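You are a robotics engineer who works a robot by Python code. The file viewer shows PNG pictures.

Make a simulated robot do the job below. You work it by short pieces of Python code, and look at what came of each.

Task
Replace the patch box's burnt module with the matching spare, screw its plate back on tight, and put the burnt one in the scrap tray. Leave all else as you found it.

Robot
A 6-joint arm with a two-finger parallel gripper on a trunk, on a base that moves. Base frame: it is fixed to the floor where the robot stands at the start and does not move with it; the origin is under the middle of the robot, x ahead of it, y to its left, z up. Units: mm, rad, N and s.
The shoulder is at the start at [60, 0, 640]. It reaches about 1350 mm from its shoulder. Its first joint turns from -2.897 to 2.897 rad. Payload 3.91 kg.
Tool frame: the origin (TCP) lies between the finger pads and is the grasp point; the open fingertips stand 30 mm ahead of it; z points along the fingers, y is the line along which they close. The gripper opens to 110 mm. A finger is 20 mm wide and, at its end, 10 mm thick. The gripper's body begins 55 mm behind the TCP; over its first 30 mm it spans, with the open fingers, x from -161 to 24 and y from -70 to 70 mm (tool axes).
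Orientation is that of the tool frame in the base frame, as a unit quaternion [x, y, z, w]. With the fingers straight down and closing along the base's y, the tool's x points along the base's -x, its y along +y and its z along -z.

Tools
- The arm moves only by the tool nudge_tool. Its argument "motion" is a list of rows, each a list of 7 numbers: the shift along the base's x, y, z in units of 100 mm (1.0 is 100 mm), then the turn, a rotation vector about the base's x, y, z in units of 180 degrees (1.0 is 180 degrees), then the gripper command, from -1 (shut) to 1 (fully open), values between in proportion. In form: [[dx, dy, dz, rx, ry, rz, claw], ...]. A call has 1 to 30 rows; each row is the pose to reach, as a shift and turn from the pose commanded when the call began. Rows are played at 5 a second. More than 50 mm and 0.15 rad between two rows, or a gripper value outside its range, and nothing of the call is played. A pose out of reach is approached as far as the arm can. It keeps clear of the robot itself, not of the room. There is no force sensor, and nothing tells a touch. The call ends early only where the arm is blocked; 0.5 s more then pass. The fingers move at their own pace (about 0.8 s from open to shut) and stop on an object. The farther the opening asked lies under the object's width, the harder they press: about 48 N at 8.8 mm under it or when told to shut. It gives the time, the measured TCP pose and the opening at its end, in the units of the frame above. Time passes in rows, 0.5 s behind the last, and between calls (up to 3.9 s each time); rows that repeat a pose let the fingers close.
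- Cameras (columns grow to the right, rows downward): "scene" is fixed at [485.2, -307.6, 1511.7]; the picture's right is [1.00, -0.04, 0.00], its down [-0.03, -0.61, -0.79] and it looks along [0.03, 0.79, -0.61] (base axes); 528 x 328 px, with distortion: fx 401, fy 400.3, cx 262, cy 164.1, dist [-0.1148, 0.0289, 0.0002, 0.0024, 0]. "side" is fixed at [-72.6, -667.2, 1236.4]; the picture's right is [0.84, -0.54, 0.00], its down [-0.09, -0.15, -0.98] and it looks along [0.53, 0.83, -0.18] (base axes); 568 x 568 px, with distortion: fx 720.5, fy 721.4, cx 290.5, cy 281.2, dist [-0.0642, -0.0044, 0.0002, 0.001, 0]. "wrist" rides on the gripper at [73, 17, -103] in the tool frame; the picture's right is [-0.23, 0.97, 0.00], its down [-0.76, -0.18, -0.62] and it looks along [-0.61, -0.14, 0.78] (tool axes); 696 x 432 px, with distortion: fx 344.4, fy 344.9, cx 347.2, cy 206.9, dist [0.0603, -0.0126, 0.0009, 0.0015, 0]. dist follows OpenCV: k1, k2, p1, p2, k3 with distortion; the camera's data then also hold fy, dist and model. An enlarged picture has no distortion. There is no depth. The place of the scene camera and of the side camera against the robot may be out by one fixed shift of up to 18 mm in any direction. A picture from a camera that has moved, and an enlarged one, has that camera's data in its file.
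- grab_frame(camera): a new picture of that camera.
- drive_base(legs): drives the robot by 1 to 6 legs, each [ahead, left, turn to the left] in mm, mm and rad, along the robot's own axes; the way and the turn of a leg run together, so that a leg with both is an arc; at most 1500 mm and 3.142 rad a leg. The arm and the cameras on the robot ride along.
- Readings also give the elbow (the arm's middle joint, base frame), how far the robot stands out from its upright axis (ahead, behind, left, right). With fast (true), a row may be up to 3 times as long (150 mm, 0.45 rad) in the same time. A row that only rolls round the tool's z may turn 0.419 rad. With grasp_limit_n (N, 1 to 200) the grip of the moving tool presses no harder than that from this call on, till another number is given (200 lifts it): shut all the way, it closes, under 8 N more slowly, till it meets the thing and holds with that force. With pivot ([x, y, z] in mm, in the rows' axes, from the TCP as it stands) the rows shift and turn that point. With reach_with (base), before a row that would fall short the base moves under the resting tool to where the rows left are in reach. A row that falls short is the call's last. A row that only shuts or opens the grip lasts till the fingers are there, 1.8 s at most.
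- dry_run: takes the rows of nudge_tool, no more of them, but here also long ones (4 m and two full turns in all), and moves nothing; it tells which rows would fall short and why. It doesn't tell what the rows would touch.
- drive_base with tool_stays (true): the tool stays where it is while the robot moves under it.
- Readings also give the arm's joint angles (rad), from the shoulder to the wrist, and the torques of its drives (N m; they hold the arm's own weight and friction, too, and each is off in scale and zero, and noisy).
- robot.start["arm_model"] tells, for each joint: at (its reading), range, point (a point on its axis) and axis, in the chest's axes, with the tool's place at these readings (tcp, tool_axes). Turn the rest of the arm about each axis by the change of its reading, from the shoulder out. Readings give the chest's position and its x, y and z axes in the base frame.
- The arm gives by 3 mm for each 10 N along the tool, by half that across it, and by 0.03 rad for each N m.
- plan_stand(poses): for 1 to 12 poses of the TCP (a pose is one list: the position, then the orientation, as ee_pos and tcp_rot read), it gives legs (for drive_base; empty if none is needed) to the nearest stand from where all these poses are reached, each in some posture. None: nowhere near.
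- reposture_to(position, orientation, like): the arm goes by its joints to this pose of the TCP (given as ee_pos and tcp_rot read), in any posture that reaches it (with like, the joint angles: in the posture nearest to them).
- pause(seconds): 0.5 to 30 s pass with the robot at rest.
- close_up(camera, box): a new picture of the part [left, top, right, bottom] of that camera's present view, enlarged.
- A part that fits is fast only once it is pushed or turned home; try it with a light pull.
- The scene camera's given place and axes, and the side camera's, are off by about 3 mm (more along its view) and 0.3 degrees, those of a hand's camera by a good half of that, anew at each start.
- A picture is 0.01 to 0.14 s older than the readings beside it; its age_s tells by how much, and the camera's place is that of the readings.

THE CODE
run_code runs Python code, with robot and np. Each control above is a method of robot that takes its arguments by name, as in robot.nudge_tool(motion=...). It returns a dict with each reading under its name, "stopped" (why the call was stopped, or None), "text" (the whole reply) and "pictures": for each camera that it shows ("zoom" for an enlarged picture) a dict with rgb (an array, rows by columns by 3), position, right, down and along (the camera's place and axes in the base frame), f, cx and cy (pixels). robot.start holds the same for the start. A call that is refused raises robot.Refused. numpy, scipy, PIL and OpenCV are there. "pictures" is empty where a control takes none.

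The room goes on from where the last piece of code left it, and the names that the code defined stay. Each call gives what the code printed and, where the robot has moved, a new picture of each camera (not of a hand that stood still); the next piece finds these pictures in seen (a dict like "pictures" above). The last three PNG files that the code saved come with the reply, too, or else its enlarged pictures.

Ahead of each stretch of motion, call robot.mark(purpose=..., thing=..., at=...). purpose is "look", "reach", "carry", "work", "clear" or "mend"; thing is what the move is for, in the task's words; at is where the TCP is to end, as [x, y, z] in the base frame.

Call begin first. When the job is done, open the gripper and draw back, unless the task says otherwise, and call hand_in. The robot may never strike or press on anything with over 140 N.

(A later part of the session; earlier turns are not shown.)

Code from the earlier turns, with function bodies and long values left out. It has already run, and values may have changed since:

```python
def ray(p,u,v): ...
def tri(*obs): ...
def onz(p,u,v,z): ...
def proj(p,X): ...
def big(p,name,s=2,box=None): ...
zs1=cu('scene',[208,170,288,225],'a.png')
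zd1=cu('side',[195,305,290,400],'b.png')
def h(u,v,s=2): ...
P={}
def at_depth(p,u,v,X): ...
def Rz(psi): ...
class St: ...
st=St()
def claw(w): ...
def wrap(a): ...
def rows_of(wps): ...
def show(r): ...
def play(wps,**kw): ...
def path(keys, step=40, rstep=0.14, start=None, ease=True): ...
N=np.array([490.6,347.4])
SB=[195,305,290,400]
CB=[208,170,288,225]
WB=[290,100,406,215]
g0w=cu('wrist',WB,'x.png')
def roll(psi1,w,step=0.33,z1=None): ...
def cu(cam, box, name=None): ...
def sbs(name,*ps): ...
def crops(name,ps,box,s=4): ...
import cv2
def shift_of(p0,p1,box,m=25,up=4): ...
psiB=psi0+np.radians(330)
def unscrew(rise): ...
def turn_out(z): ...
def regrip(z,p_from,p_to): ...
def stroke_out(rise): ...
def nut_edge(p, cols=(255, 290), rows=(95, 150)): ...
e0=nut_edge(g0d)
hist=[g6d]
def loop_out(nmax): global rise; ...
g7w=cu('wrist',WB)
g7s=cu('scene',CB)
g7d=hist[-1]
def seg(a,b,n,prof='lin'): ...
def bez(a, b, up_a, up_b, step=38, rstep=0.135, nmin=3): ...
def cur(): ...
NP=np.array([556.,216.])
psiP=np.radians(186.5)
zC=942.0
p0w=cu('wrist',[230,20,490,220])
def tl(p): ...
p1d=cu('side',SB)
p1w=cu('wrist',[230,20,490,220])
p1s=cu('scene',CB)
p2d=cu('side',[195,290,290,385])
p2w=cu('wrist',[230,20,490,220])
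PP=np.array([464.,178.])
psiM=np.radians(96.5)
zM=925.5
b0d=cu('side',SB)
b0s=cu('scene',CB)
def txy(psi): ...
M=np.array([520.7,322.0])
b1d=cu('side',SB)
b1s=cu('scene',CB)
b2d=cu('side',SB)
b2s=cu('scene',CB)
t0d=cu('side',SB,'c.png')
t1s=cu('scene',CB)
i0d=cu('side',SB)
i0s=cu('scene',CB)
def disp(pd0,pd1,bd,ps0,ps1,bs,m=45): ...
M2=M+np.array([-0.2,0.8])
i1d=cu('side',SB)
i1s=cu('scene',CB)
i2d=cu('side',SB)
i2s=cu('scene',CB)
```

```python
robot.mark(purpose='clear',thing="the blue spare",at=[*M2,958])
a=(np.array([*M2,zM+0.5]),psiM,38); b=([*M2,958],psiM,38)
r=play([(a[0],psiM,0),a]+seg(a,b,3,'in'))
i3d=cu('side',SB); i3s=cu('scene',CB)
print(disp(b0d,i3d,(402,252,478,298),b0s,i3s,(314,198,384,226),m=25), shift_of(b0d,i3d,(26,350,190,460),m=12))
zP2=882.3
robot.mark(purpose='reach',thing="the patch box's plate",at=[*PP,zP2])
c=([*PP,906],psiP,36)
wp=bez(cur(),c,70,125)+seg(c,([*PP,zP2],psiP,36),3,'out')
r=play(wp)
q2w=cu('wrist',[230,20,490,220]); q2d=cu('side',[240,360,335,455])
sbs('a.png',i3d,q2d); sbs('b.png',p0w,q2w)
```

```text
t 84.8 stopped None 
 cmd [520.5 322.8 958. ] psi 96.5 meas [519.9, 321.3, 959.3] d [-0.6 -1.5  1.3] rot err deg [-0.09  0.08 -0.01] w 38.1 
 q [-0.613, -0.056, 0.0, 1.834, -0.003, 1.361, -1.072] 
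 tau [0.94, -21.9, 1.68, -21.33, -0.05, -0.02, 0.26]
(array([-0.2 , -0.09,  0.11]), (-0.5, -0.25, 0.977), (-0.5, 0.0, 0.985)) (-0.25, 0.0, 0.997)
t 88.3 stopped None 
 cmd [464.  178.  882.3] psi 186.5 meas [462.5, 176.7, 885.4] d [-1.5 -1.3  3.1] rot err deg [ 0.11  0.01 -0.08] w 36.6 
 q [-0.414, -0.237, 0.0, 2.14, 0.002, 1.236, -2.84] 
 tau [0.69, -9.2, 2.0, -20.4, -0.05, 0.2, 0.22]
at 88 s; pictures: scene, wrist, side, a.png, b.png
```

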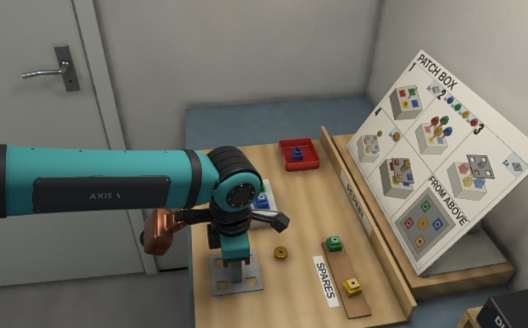

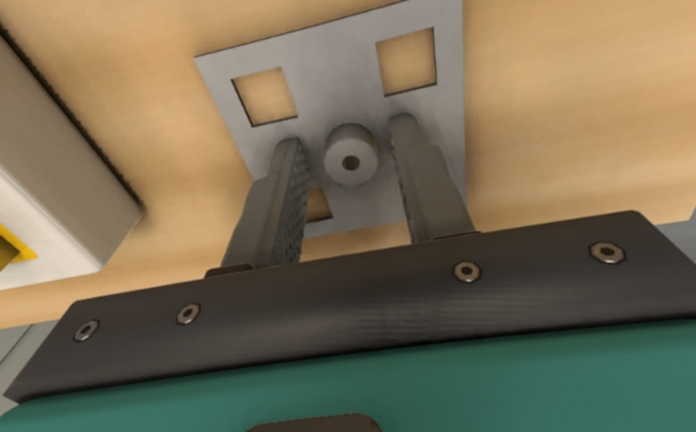

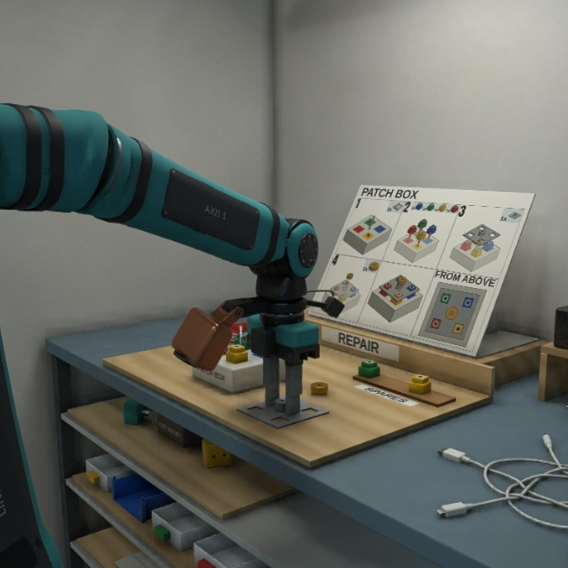

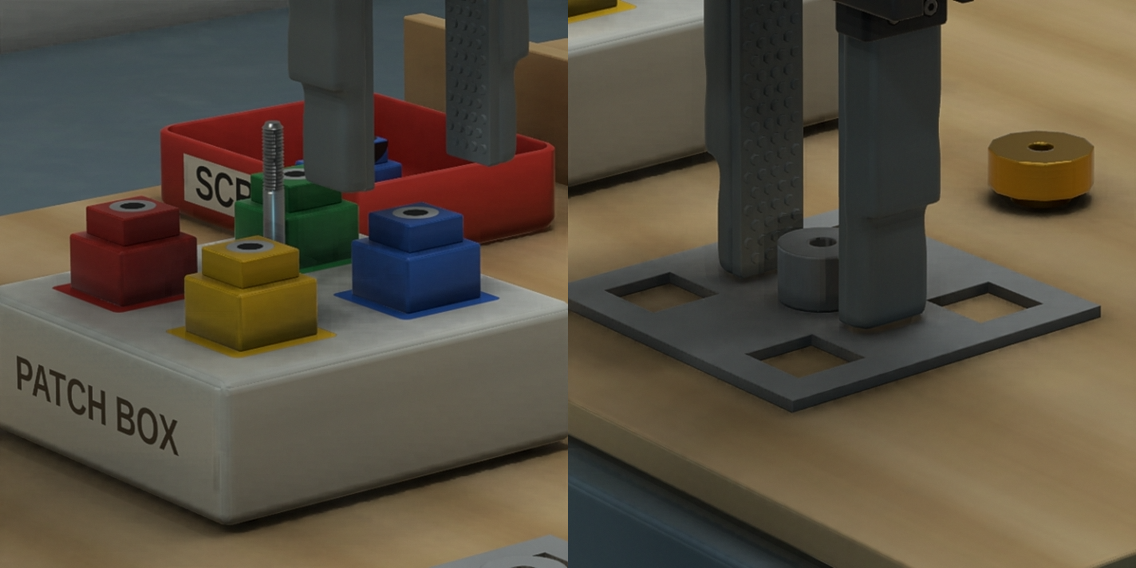

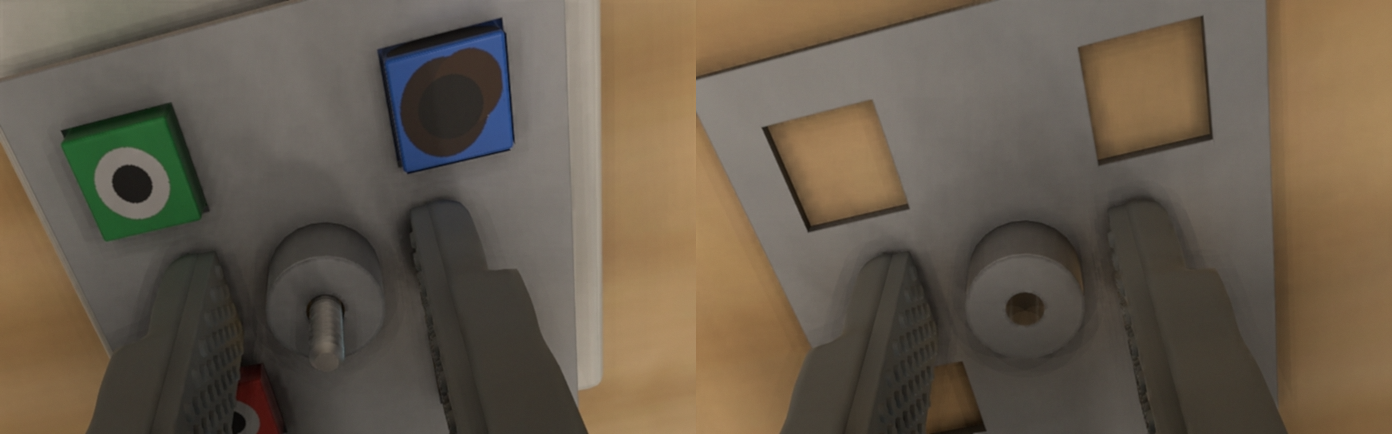

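```python
r=play([(np.array([*PP,zP2]),psiP,0)])
robot.mark(purpose='carry',thing="the patch box's plate",at=[*N,zC+38])
keys=[(464,178,887),(464,178,900),(465,184,922),(468,203,948),(473,233,970),(479,267,986),(484,300,994),(488,329,995),(490.4,345,991),(490.6,347.4,985),(490.6,347.4,zC+38)]
r=play([(np.array(k,float),psiP,0) for k in keys])
u0d=cu('side',[195,290,290,385]); u0w=cu('wrist',[230,20,490,220]); u0s=cu('scene',[208,150,296,205]); u0W=cu('wrist',[170,0,490,240])
sbs('a.png',p2d,u0d); sbs('b.png',p2w,u0w); big(u0s,'c.png')
```

```text
t 88.9 stopped None 
 cmd [464.  178.  882.3] psi 186.5 meas [462.1, 175.0, 885.7] d [-1.9 -3.   3.4] rot err deg [ 0.11  0.01 -0.08] w 20.8 
 q [-0.412, -0.237, 0.0, 2.142, 0.002, 1.236, -2.841] 
 tau [1.11, -9.89, 1.45, -20.41, 0.13, 0.18, 0.23]
t 91.6 stopped None 
 cmd [490.6 347.4 980. ] psi 186.5 meas [490.3, 345.9, 982.1] d [-0.3 -1.5  2.1] rot err deg [-0.01  0.11 -0.08] w 20.8 
 q [-0.677, -0.075, 0.0, 1.813, 0.0, 1.401, -2.576] 
 tau [0.19, -20.21, 1.86, -21.12, 0.09, 0.17, 0.22]
at 92 s; pictures: scene, wrist, side, a.png, b.png, c.png
```

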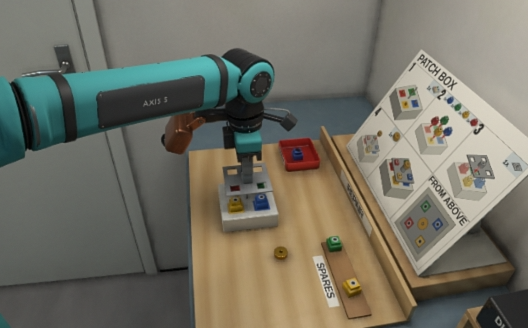

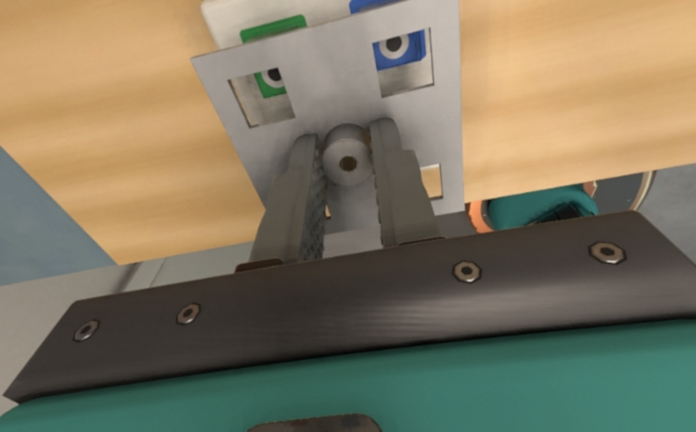

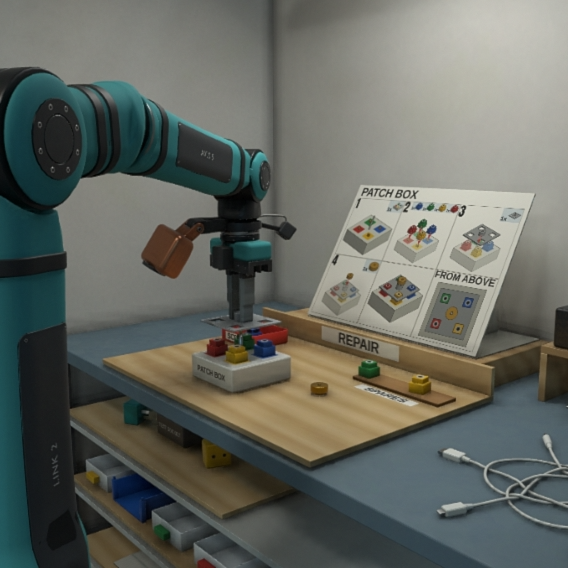

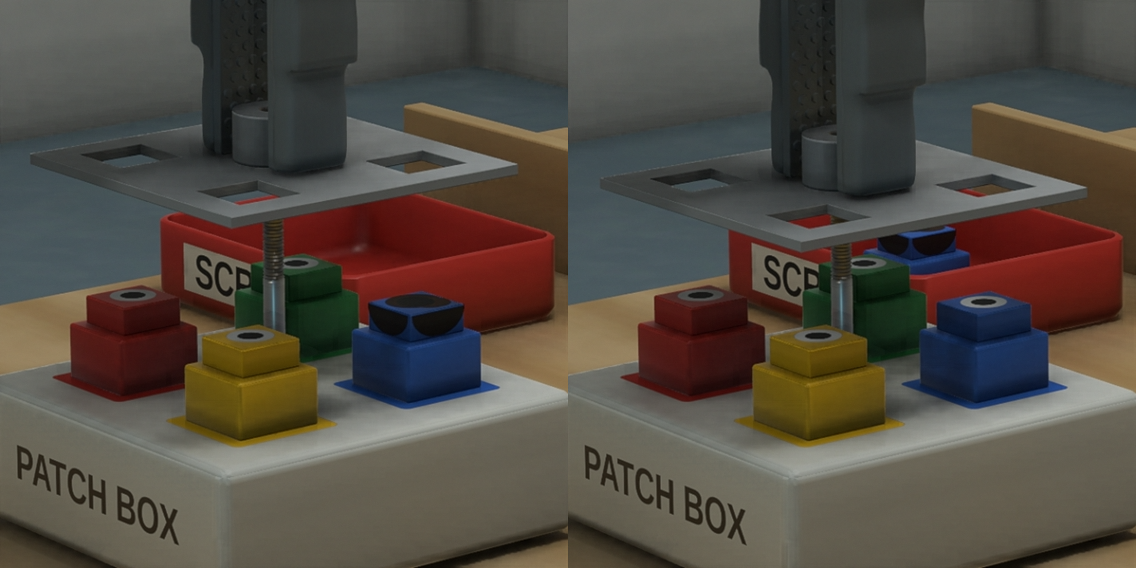

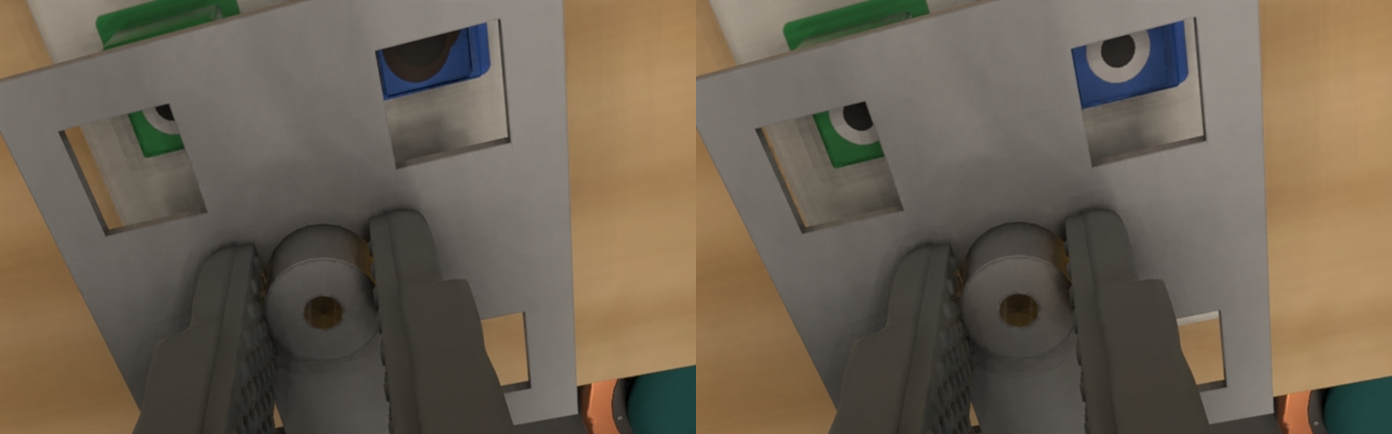

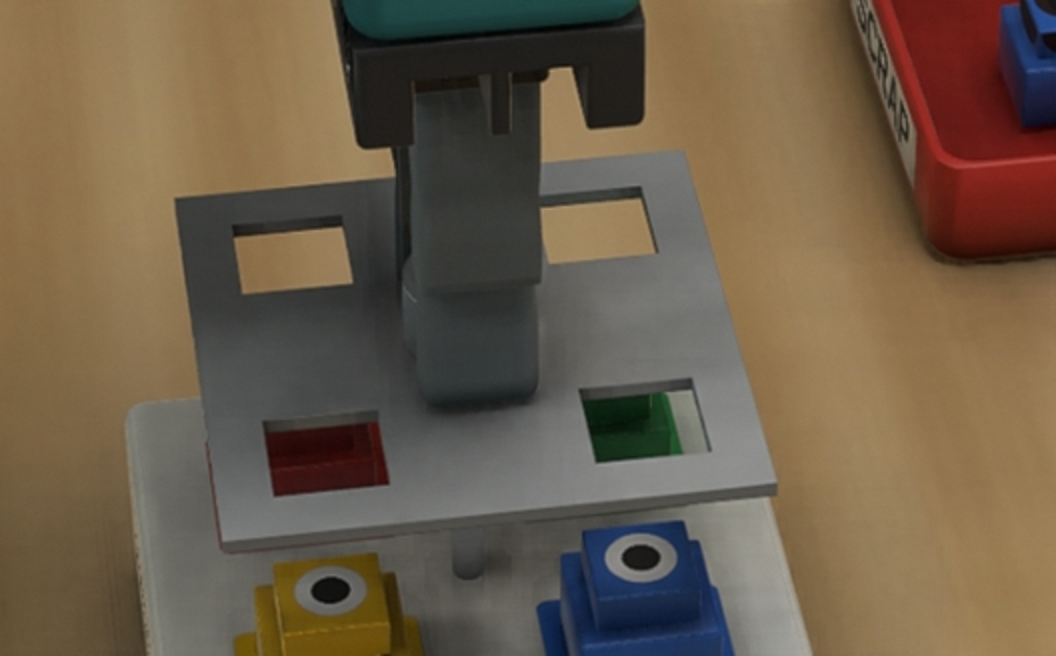

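```python
def corner(p,uv,s=3):
    g=cv2.cvtColor(p['rgb'],cv2.COLOR_RGB2GRAY).astype(np.float32)
    return uv
C3=[tri((u0s,*h(*a)),(u0d,*b))[0] for a,b in [((175,199),(32,178)),((222,542),(235,240)),((776,483),(519,186))]]
print(C3,(C3[0]+C3[2])/2)
zt=np.mean([c[2] for c in C3])
c4=np.array([onz(u0s,*h(*a),zt) for a in [(175,199),(222,542),(776,483),(685,150)]]); ed=np.roll(c4,-1,0)-c4
print(c4.mean(0),np.degrees(np.arctan2(ed[:,1],ed[:,0]))%90)
c40=np.array([onz(zs1,*h(*a),927.5) for a in [(243,119),(288,466),(826,408),(737,70)]]); ed=np.roll(c40,-1,0)-c40
print('orig plate',c40.mean(0),(P['pl_ry_far']+P['pl_blue'])/2,np.degrees(np.arctan2(ed[:,1],ed[:,0]))%90,'orig stud',P['stud'])
print('stud now',tri((t1s,*h(511,130)),(t0d,273,122)))
print('box shift',disp(zd1,u0d if False else i3d,(200,232,305,275),zs1,i3s,(160,155,225,190),m=12))
```

```text
[array([427.51, 389.52, 965.48]), array([439.13, 293.25, 966.6 ]), array([533.62, 304.81, 966.43])] [480.56 347.16 965.95]
[480.33 347.51 966.17] [6.83 6.63 6.69 6.51]
orig plate [481.36 347.49 927.5 ] [481.78 346.79 927.46] [6.59 6.38 6.69 6.42] orig stud [481.52 346.19 957.51]
stud now (array([480.18, 347.54, 957.71]), [0.71, 0.71])
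box shift (array([-1.46,  0.37,  0.07]), (-4.75, 0.75, 0.612), (-4.5, -1.25, 0.876))
at 92 s; pictures: none, as the robot has not moved
```

```python
N2=N+np.array([-0.2,0.6])
robot.mark(purpose='carry',thing="the patch box's plate",at=[*N2,zC])
r=play([(np.array([*N2,zC+z]),psiP,0) for z in (36,34,32,30,28)])
u1d=cu('side',[195,290,290,385])
ok=(r['ee_pos'][2]-st.p[2])<4.2 and not r['stopped']
if ok:
    r=play([(np.array([*N2,zC+z]),psiP,0) for z in (24,19,14,11,9.5)])
u2d=cu('side',SB); u2w=cu('wrist',[230,20,490,220]); u2s=cu('scene',CB)
sbs('a.png',u1d,u2d); sbs('b.png',p1w,u2w); sbs('c.png',p1s,u2s)
```

```text
t 93.1 stopped None 
 cmd [490.4 348.  970. ] psi 186.5 meas [489.9, 345.1, 973.8] d [-0.5 -2.9  3.8] rot err deg [ 0.11  0.01 -0.08] w 20.8 
 q [-0.679, -0.075, 0.0, 1.829, 0.0, 1.384, -2.574] 
 tau [0.93, -19.91, 2.62, -21.37, 0.12, 0.27, 0.14]
t 94.5 stopped None 
 cmd [490.4 348.  951.5] psi 186.5 meas [489.1, 345.9, 954.0] d [-1.3 -2.1  2.5] rot err deg [-0.   -0.   -0.08] w 20.8 
 q [-0.681, -0.07, 0.0, 1.859, 0.0, 1.349, -2.573] 
 tau [0.25, -20.36, 2.37, -20.24, 0.18, 0.28, 0.27]
at 95 s; pictures: scene, wrist, side, a.png, b.png, c.png
```

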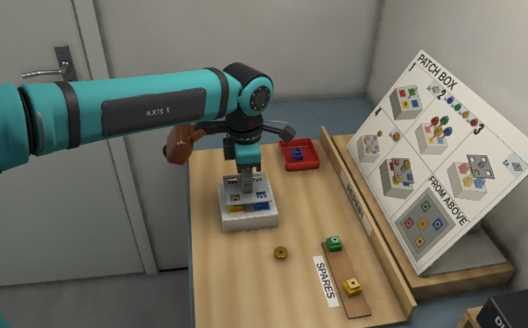

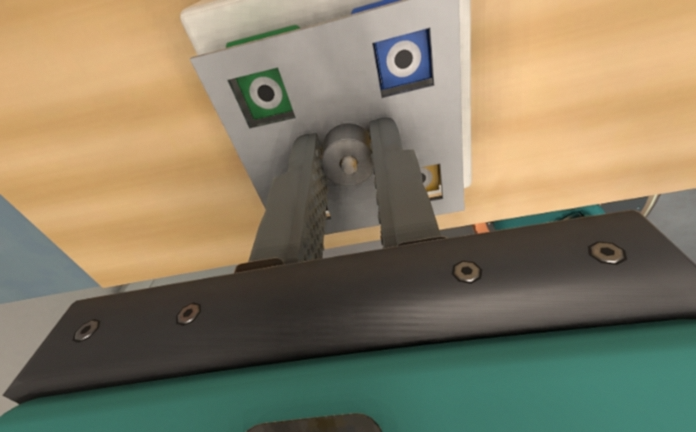

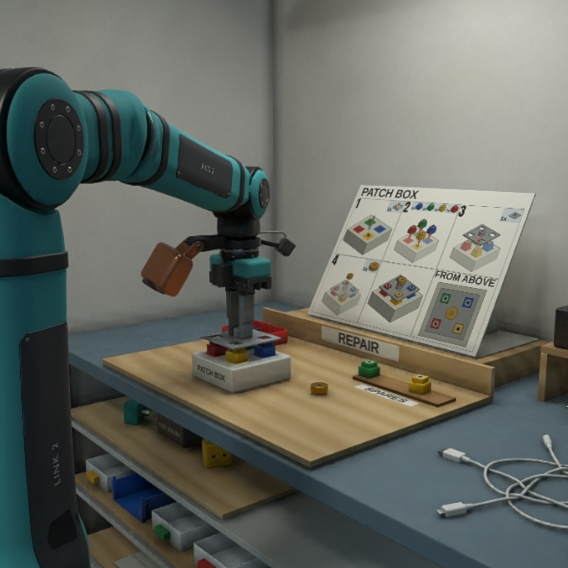

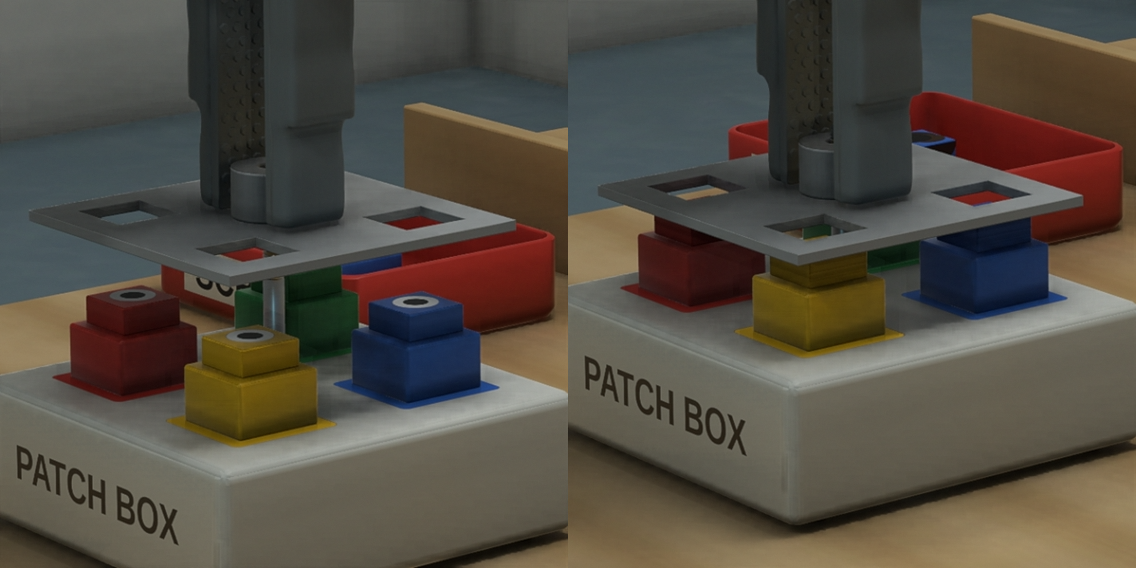

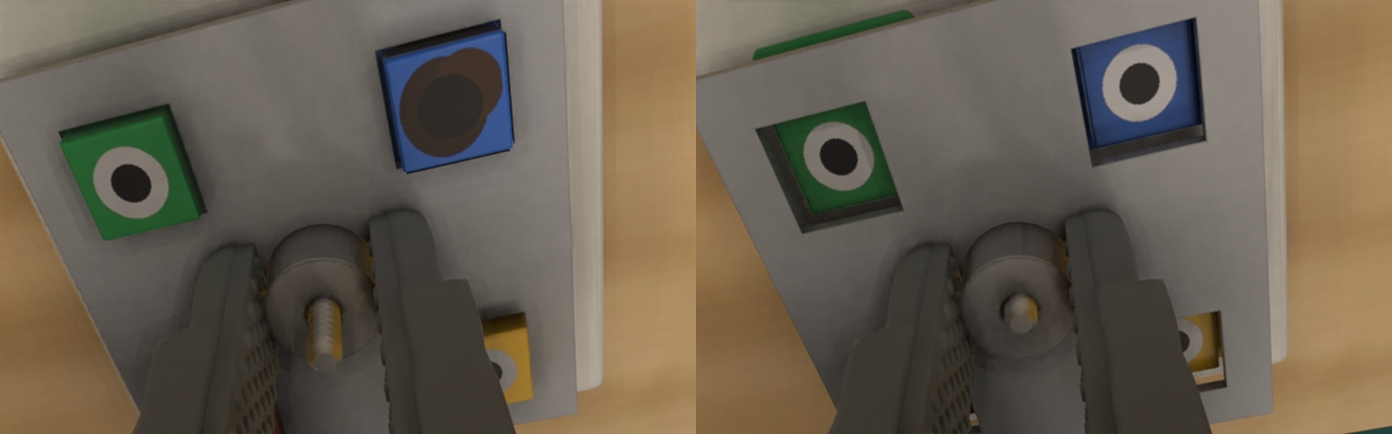

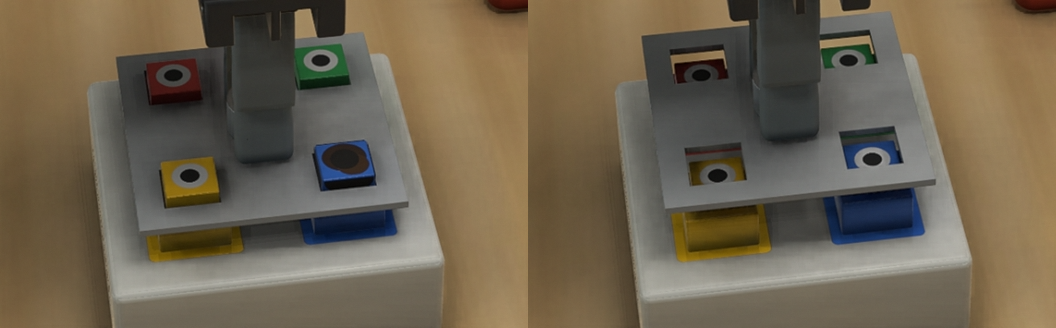

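```python
N3=N2+np.array([0.5,-0.4])
r=play([(np.array([*N3,zC+z]),psiP,0) for z in (8,6.5,4.5,2,0,-1.5)])
u3d=cu('side',SB); u3w=cu('wrist',[230,20,490,220]); u3s=cu('scene',CB)
print(shift_of(p1d,u3d,(478,218,525,250),m=12),shift_of(p1d,u3d,(26,215,70,245),m=12),shift_of(p1d,u3d,(26,350,190,460),m=12))
sbs('a.png',p1d,u3d); sbs('b.png',p1w,u3w)
```

```text
t 95.9 stopped None 
 cmd [490.9 347.6 940.5] psi 186.5 meas [490.3, 346.2, 942.9] d [-0.6 -1.4  2.4] rot err deg [ 0.11  0.12 -0.08] w 20.8 
 q [-0.679, -0.066, 0.0, 1.874, 0.0, 1.332, -2.574] 
 tau [1.63, -20.13, 1.47, -19.94, 0.04, 0.15, 0.18]
(1.25, -0.25, 0.997) (1.5, 0.75, 0.995) (-0.25, 0.0, 0.996)
at 96 s; pictures: scene, wrist, side, a.png, b.png
```

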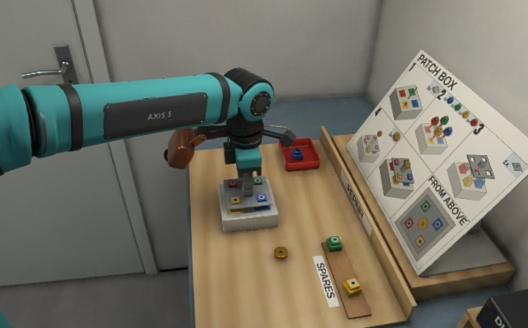

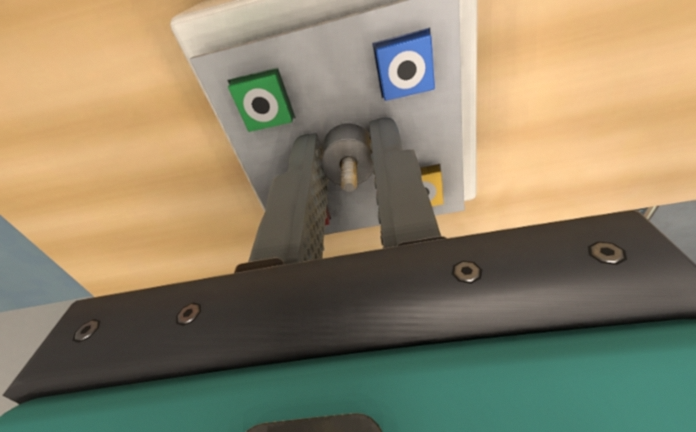

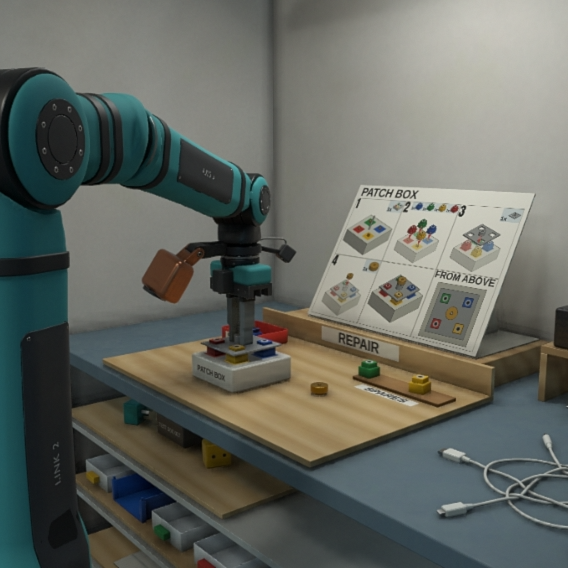

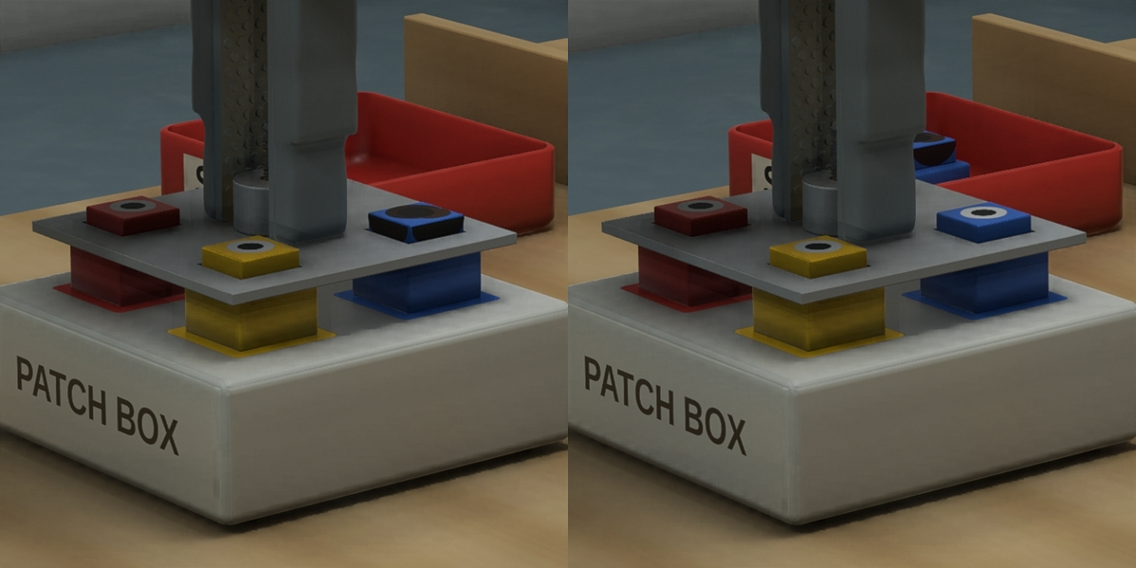

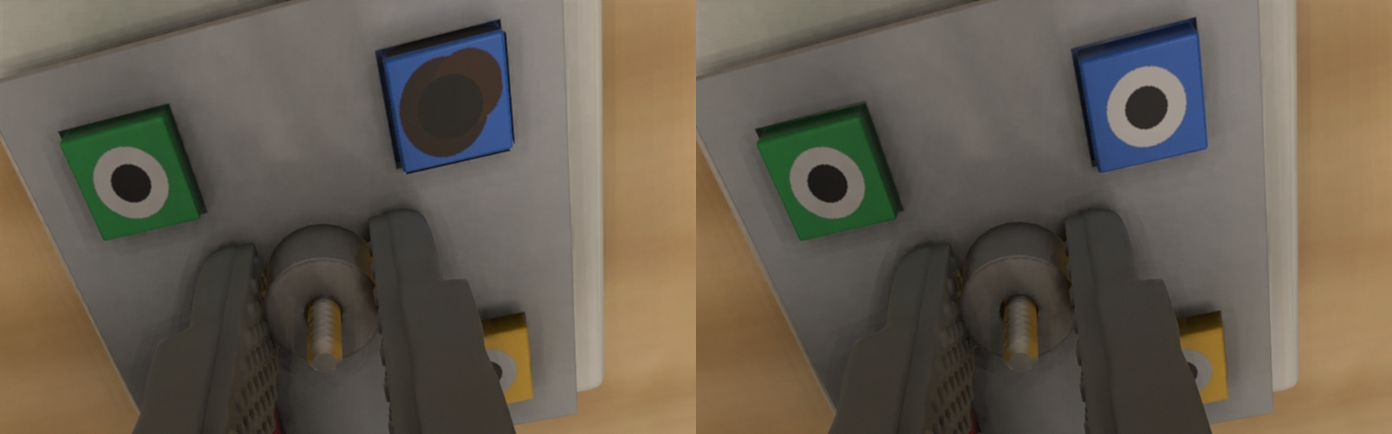

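```python
robot.mark(purpose='clear',thing="the patch box's plate",at=[*N3,976])
a=(st.p.copy(),psiP,38); b=([*N3,976],psiP,38)
r=play([a]+seg(a,b,3,'in'))
u4d=cu('side',SB); u4s=cu('scene',CB)
zN2=880.4
robot.mark(purpose='reach',thing="the plate's nut",at=[*NP,zN2])
c=([*NP,905],psiP,40)
r=play(bez(cur(),c,25,95)+seg(c,([*NP,zN2+8],psiP,40),2,'out'))
n4w=cu('wrist',WB); big(n4w,'a.png'); sbs('b.png',u4d)
```

```text
t 97.4 stopped None 
 cmd [490.9 347.6 976. ] psi 186.5 meas [491.2, 346.7, 975.7] d [ 0.3 -0.9 -0.3] rot err deg [-0.01  0.11 -0.08] w 37.8 
 q [-0.677, -0.073, 0.0, 1.82, 0.002, 1.393, -2.576] 
 tau [0.87, -19.22, 1.79, -21.08, -0.03, 0.17, 0.19]
t 99.6 stopped None 
 cmd [556.  216.  888.4] psi 186.5 meas [555.5, 214.0, 890.8] d [-0.5 -2.   2.4] rot err deg [-0.01  0.23  0.04] w 39.8 
 q [-0.408, -0.066, 0.0, 1.976, 0.003, 1.234, -2.85] 
 tau [0.61, -20.63, 1.22, -19.97, -0.01, 0.16, 0.22]
at 100 s; pictures: scene, wrist, side, a.png, b.png
```

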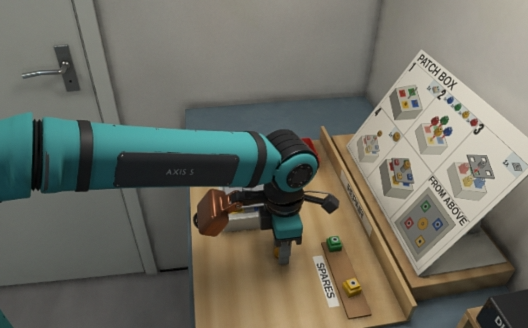

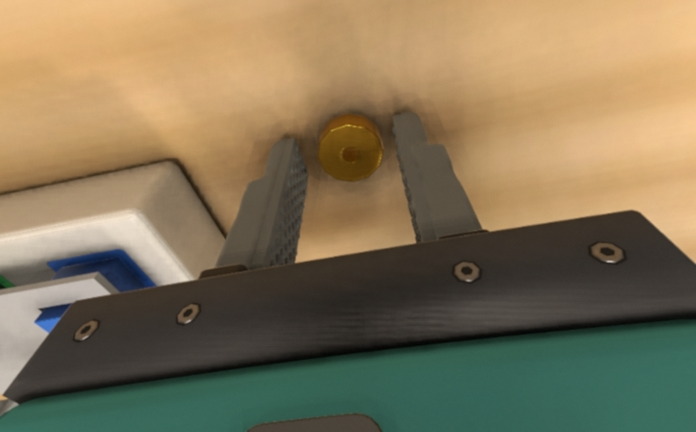

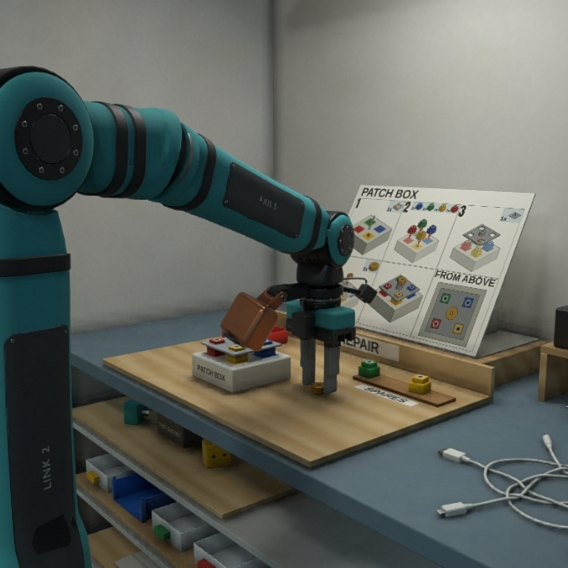

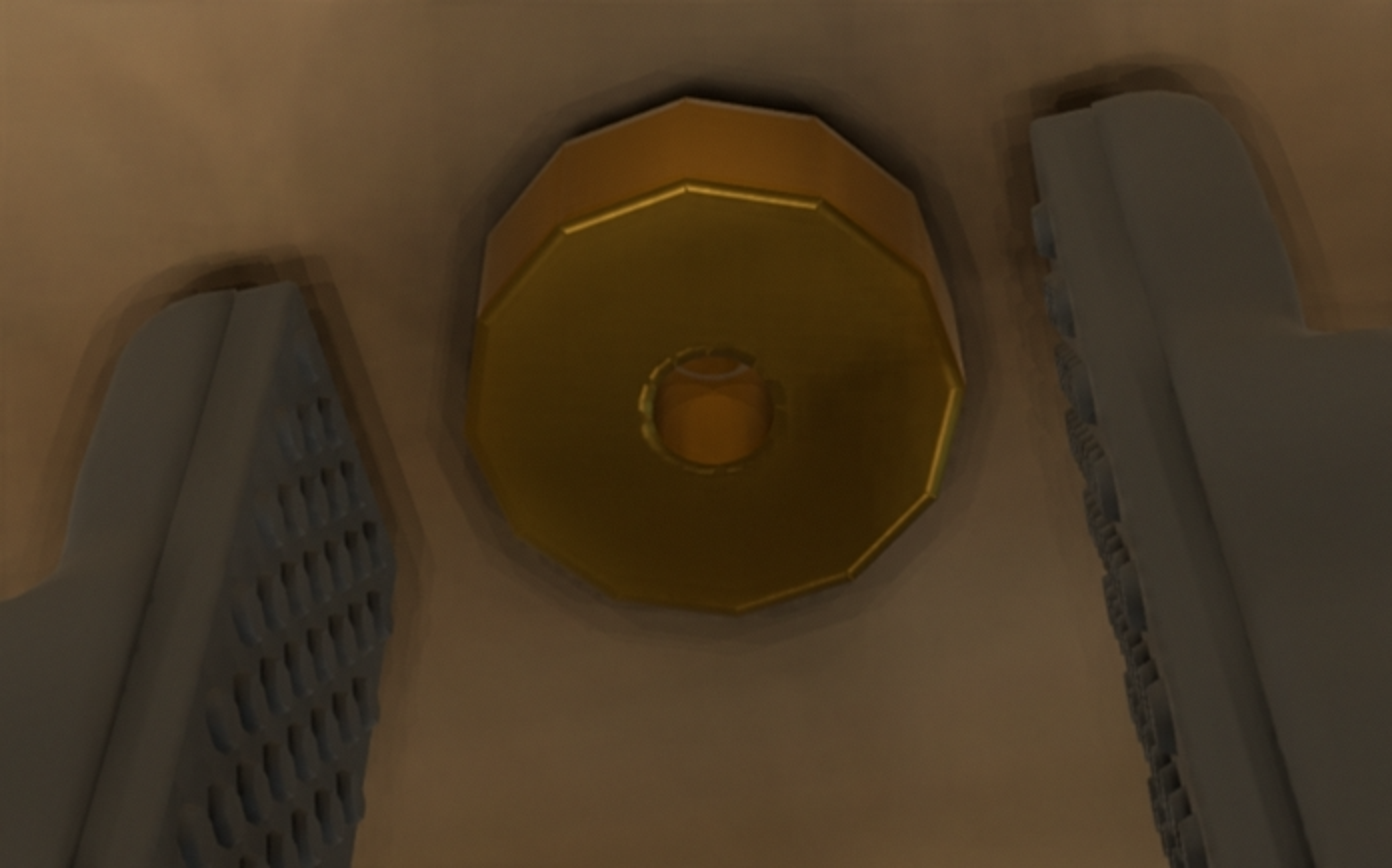

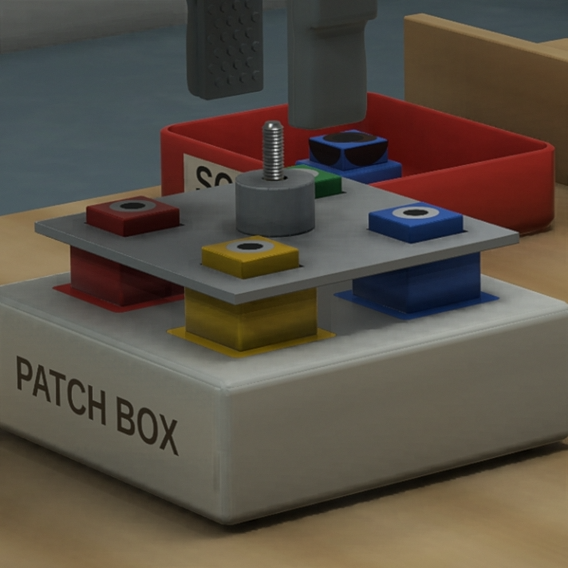

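```python
def nutfit(p,uvs,zt):
    V=np.array([onz(tl(p),*uv,zt)[:2] for uv in uvs])
    A=np.c_[2*V,np.ones(len(V))]; s=np.linalg.lstsq(A,(V**2).sum(1),rcond=None)[0]
    ang=(np.degrees(np.arctan2(*(V-s[:2]).T[::-1]))+15)%30-15
    print(s[:2],np.sqrt(s[2]+s[0]**2+s[1]**2),np.median(ang),ang)
    return s[:2],np.median(ang)
print('first grip'); nutfit(g0w,[(350,121),(417,138),(474,235),(456,291),(410,331),(349,342),(288,329),(221,230),(281,138)],17.8)
print('now'); c_,a_=nutfit(n4w,[h(*uv) for uv in [(687,180),(821,199),(923,275),(964,384),(937,497),(851,580),(736,614),(611,597),(515,532),(466,430),(480,318),(563,228)]],17.8+8.6)
```

```text
first grip
[0.27 0.58] 13.768214853036628 13.045598326287461 [ 13.82  13.54  11.26  12.63  13.24  12.79  13.05 -12.21  13.24]
now
[-0.74  1.36] 14.110397980888873 7.245506836879837 [6.98 6.82 6.6  6.33 7.06 7.72 7.52 8.82 8.29 8.11 7.43 7.02]
at 100 s; pictures: none, as the robot has not moved
```

```python
NP2=NP+np.array([-0.4,-0.7]); psiN=psiP+np.radians(6)
r=play(seg(cur(),([*NP2,zN2],psiN,36),2,'out')+[(np.array([*NP2,zN2]),psiN,35.9),(np.array([*NP2,zN2]),psiN,0)])
n5w=cu('wrist',WB)
N4=np.array([490.5,347.9])
robot.mark(purpose='carry',thing="the plate's nut",at=[*N4,975])
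a=cur(); b=([*NP2,905],psiN,0); c=([*N4,984],psiB,0); d=([*N4,975],psiB,0)
wp=seg(a,b,2,'in')+bez(b,c,95,25)+seg(c,d,2,'out')
r=play(wp)
n6w=cu('wrist',WB); n6d=cu('side',SB); n6s=cu('scene',[208,155,296,210])
sbs('a.png',g0w,n6w); big(n6d,'b.png',4,(170,0,380,245)); big(n6s,'c.png',4,(130,20,390,220))
```

```text
t 100.9 stopped None 
 cmd [555.6 215.3 880.4] psi 192.5 meas [554.4, 212.0, 883.2] d [-1.2 -3.3  2.8] rot err deg [-0.01  0.11 -0.1 ] w 25.1 
 q [-0.408, -0.066, 0.0, 1.988, 0.0, 1.218, -2.95] 
 tau [0.35, -18.83, 2.0, -20.39, -0.12, 0.27, 0.25]
t 103.5 stopped None 
 cmd [490.5 347.9 975. ] psi 206.1 meas [489.7, 346.9, 977.4] d [-0.8 -1.   2.4] rot err deg [ 0.08 -0.33  0.02] w 25.1 
 q [-0.682, -0.075, 0.0, 1.822, -0.003, 1.391, -2.916] 
 tau [0.5, -20.02, 1.06, -21.27, 0.1, 0.03, 0.2]
at 104 s; pictures: scene, wrist, side, a.png, b.png, c.png
```

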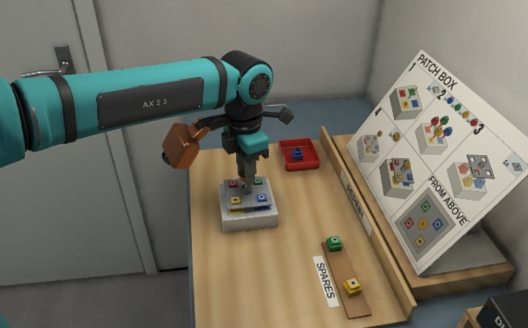

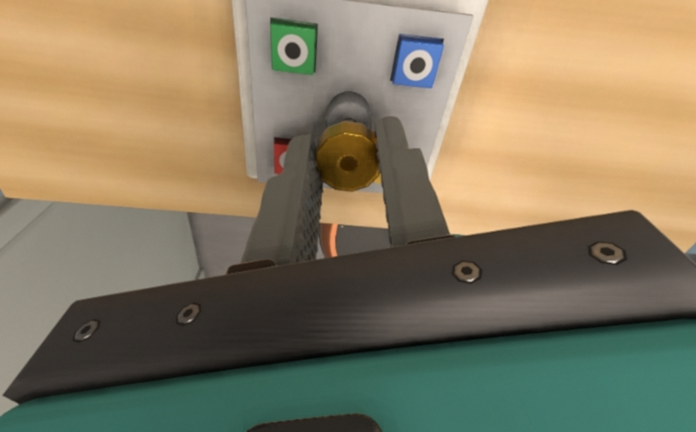

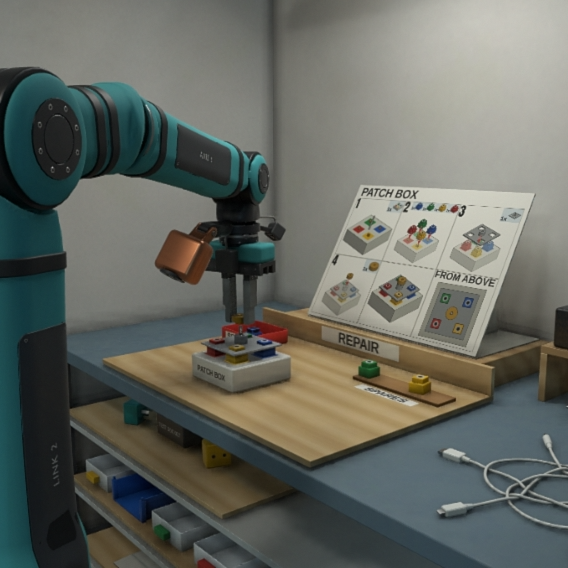

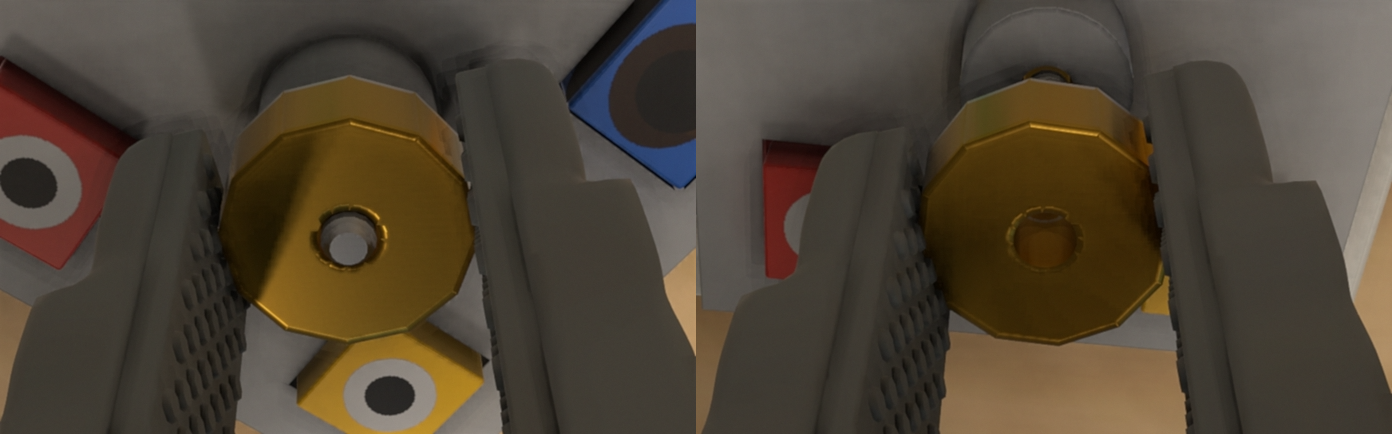

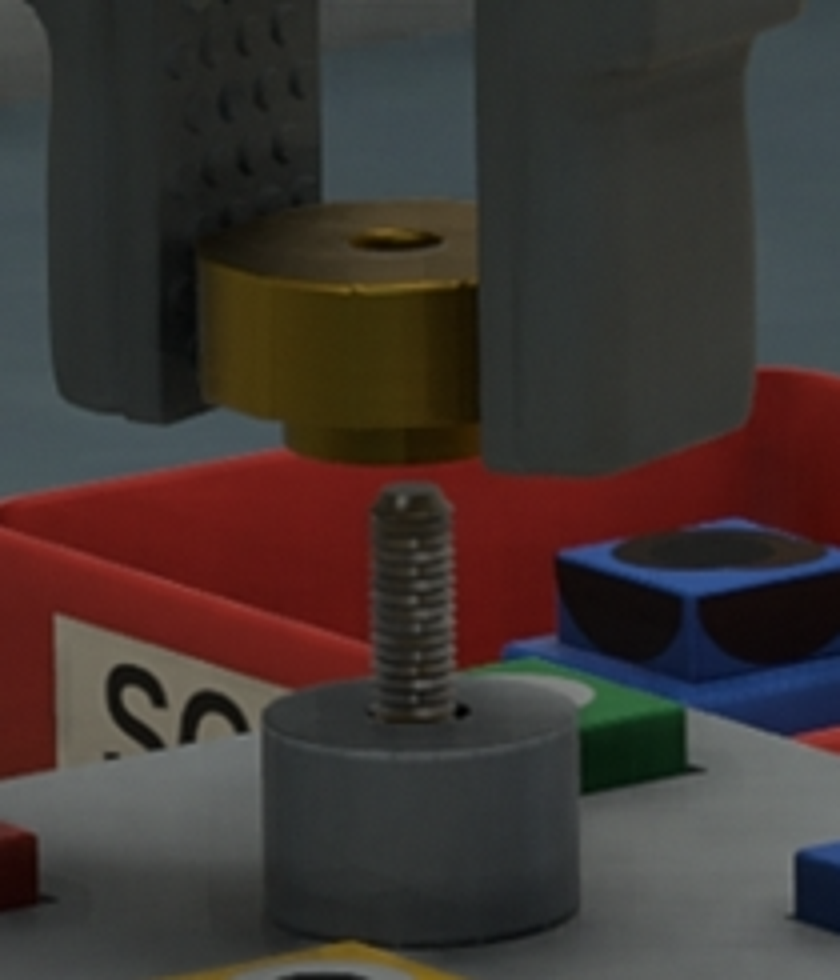

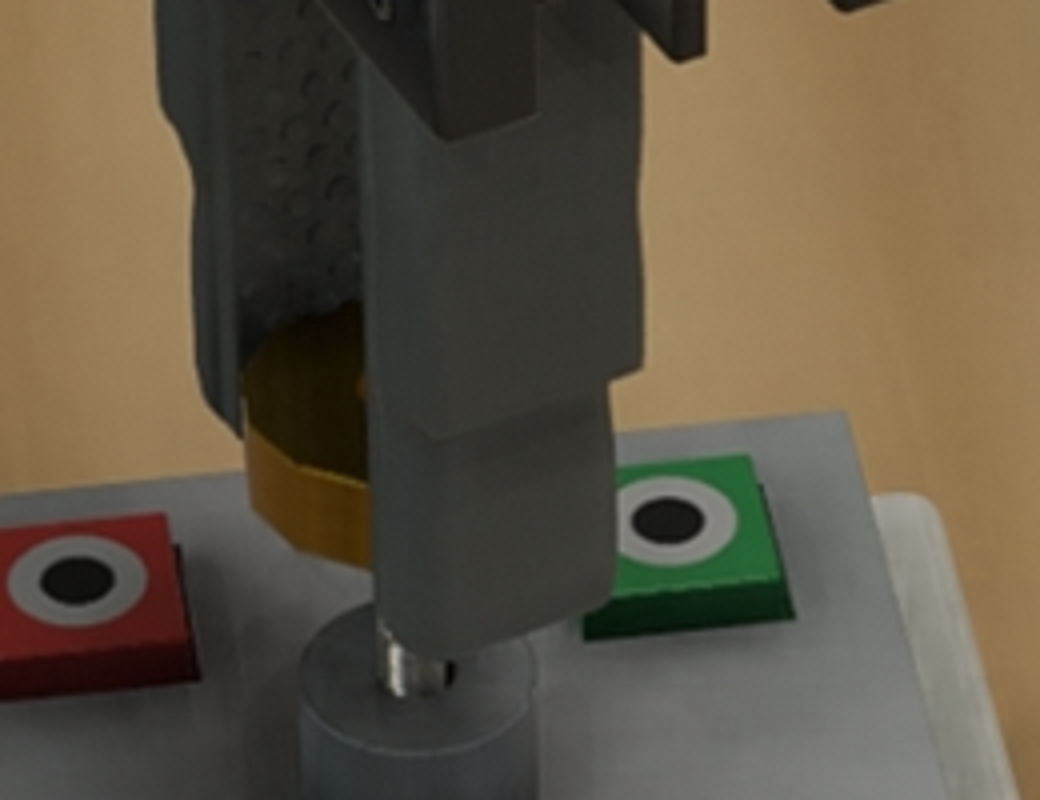

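```python
n6s2=cu('scene',CB)
def disp2(pd0,pd1,bd,ps0,ps1,bs,md=55,ms=35):
    sd=shift_of(pd0,pd1,bd,m=md); ss=shift_of(ps0,ps1,bs,m=ms)
    cd=np.array([(bd[0]+bd[2])/2,(bd[1]+bd[3])/2]); cs=np.array([(bs[0]+bs[2])/2,(bs[1]+bs[3])/2])
    X0,_=tri((pd0,*cd),(ps0,*cs)); X1,e=tri((pd1,*(cd+sd[:2])),(ps1,*(cs+ss[:2])))
    return X1-X0,sd,ss
print(disp2(g7d,n6d,(222,98,300,150),g7s,n6s2,(215,45,255,95)))
print('box since',shift_of(g7d,n6d,(26,350,190,460),m=12),shift_of(g7s,n6s2,(100,260,160,312),m=12))
crops('a.png',[g7s,n6s2],(190,0,330,160),4)
```

```text
(array([-0.92,  0.88, 13.48]), (-5.5, -48.5, 0.951), (-3.5, -30.25, 0.854))
box since (-0.25, 0.0, 0.997) (-0.25, -0.25, 0.996)
at 104 s; pictures: a.png
```

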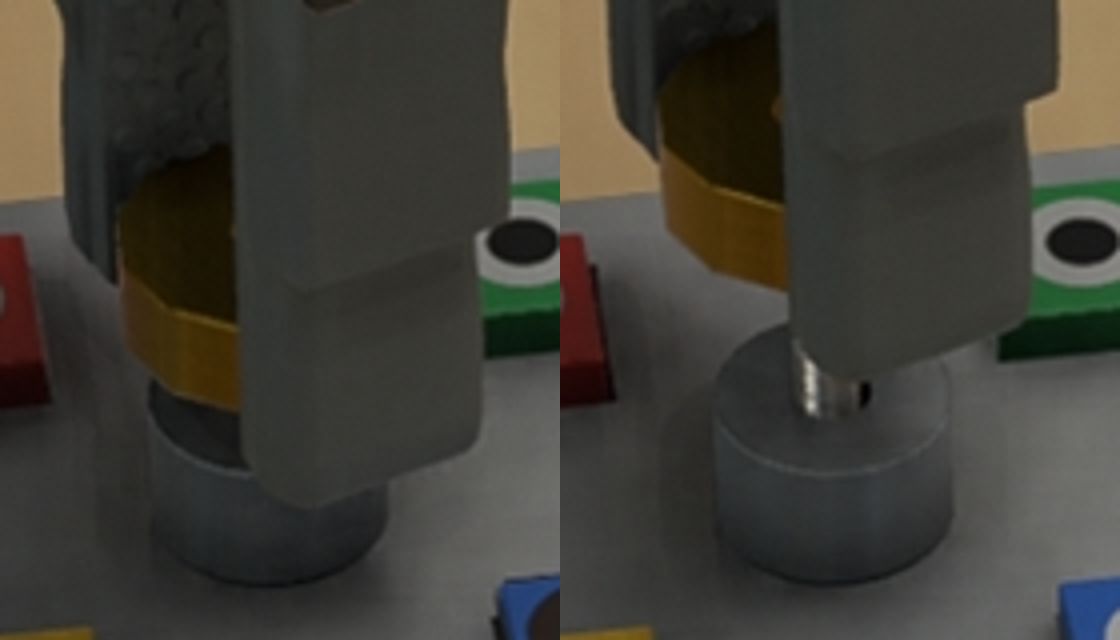

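```python
N5=np.array([491.2,347.3])
robot.mark(purpose='work',thing="the plate's nut (screw on)",at=[*N5,958])
r=play([(np.array([*N5,z]),psiB,0) for z in (974,972.5,971,969,966,963,960.5,958)])
k0d=cu('side',SB); k0w=cu('wrist',WB)
print('rise',(e0-nut_edge(k0d,rows=(60,150)))*0.284,'box',shift_of(g7d,k0d,(26,350,190,460),m=12))
crops('a.png',[hist[-2],g7d,k0d],(210,60,340,245),4); sbs('b.png',g7w,k0w)
```

```text
t 105.4 stopped None 
 cmd [491.2 347.3 958. ] psi 206.1 meas [490.3, 346.6, 961.7] d [-0.9 -0.7  3.7] rot err deg [ 0.08 -0.33  0.02] w 25.1 
 q [-0.679, -0.072, 0.0, 1.847, -0.003, 1.361, -2.92] 
 tau [0.57, -16.6, 2.19, -17.55, -0.27, 0.41, 0.26]
rise 3.7689107368766908 box (0.25, 0.25, 0.996)
at 105 s; pictures: scene, wrist, side, a.png, b.png
```

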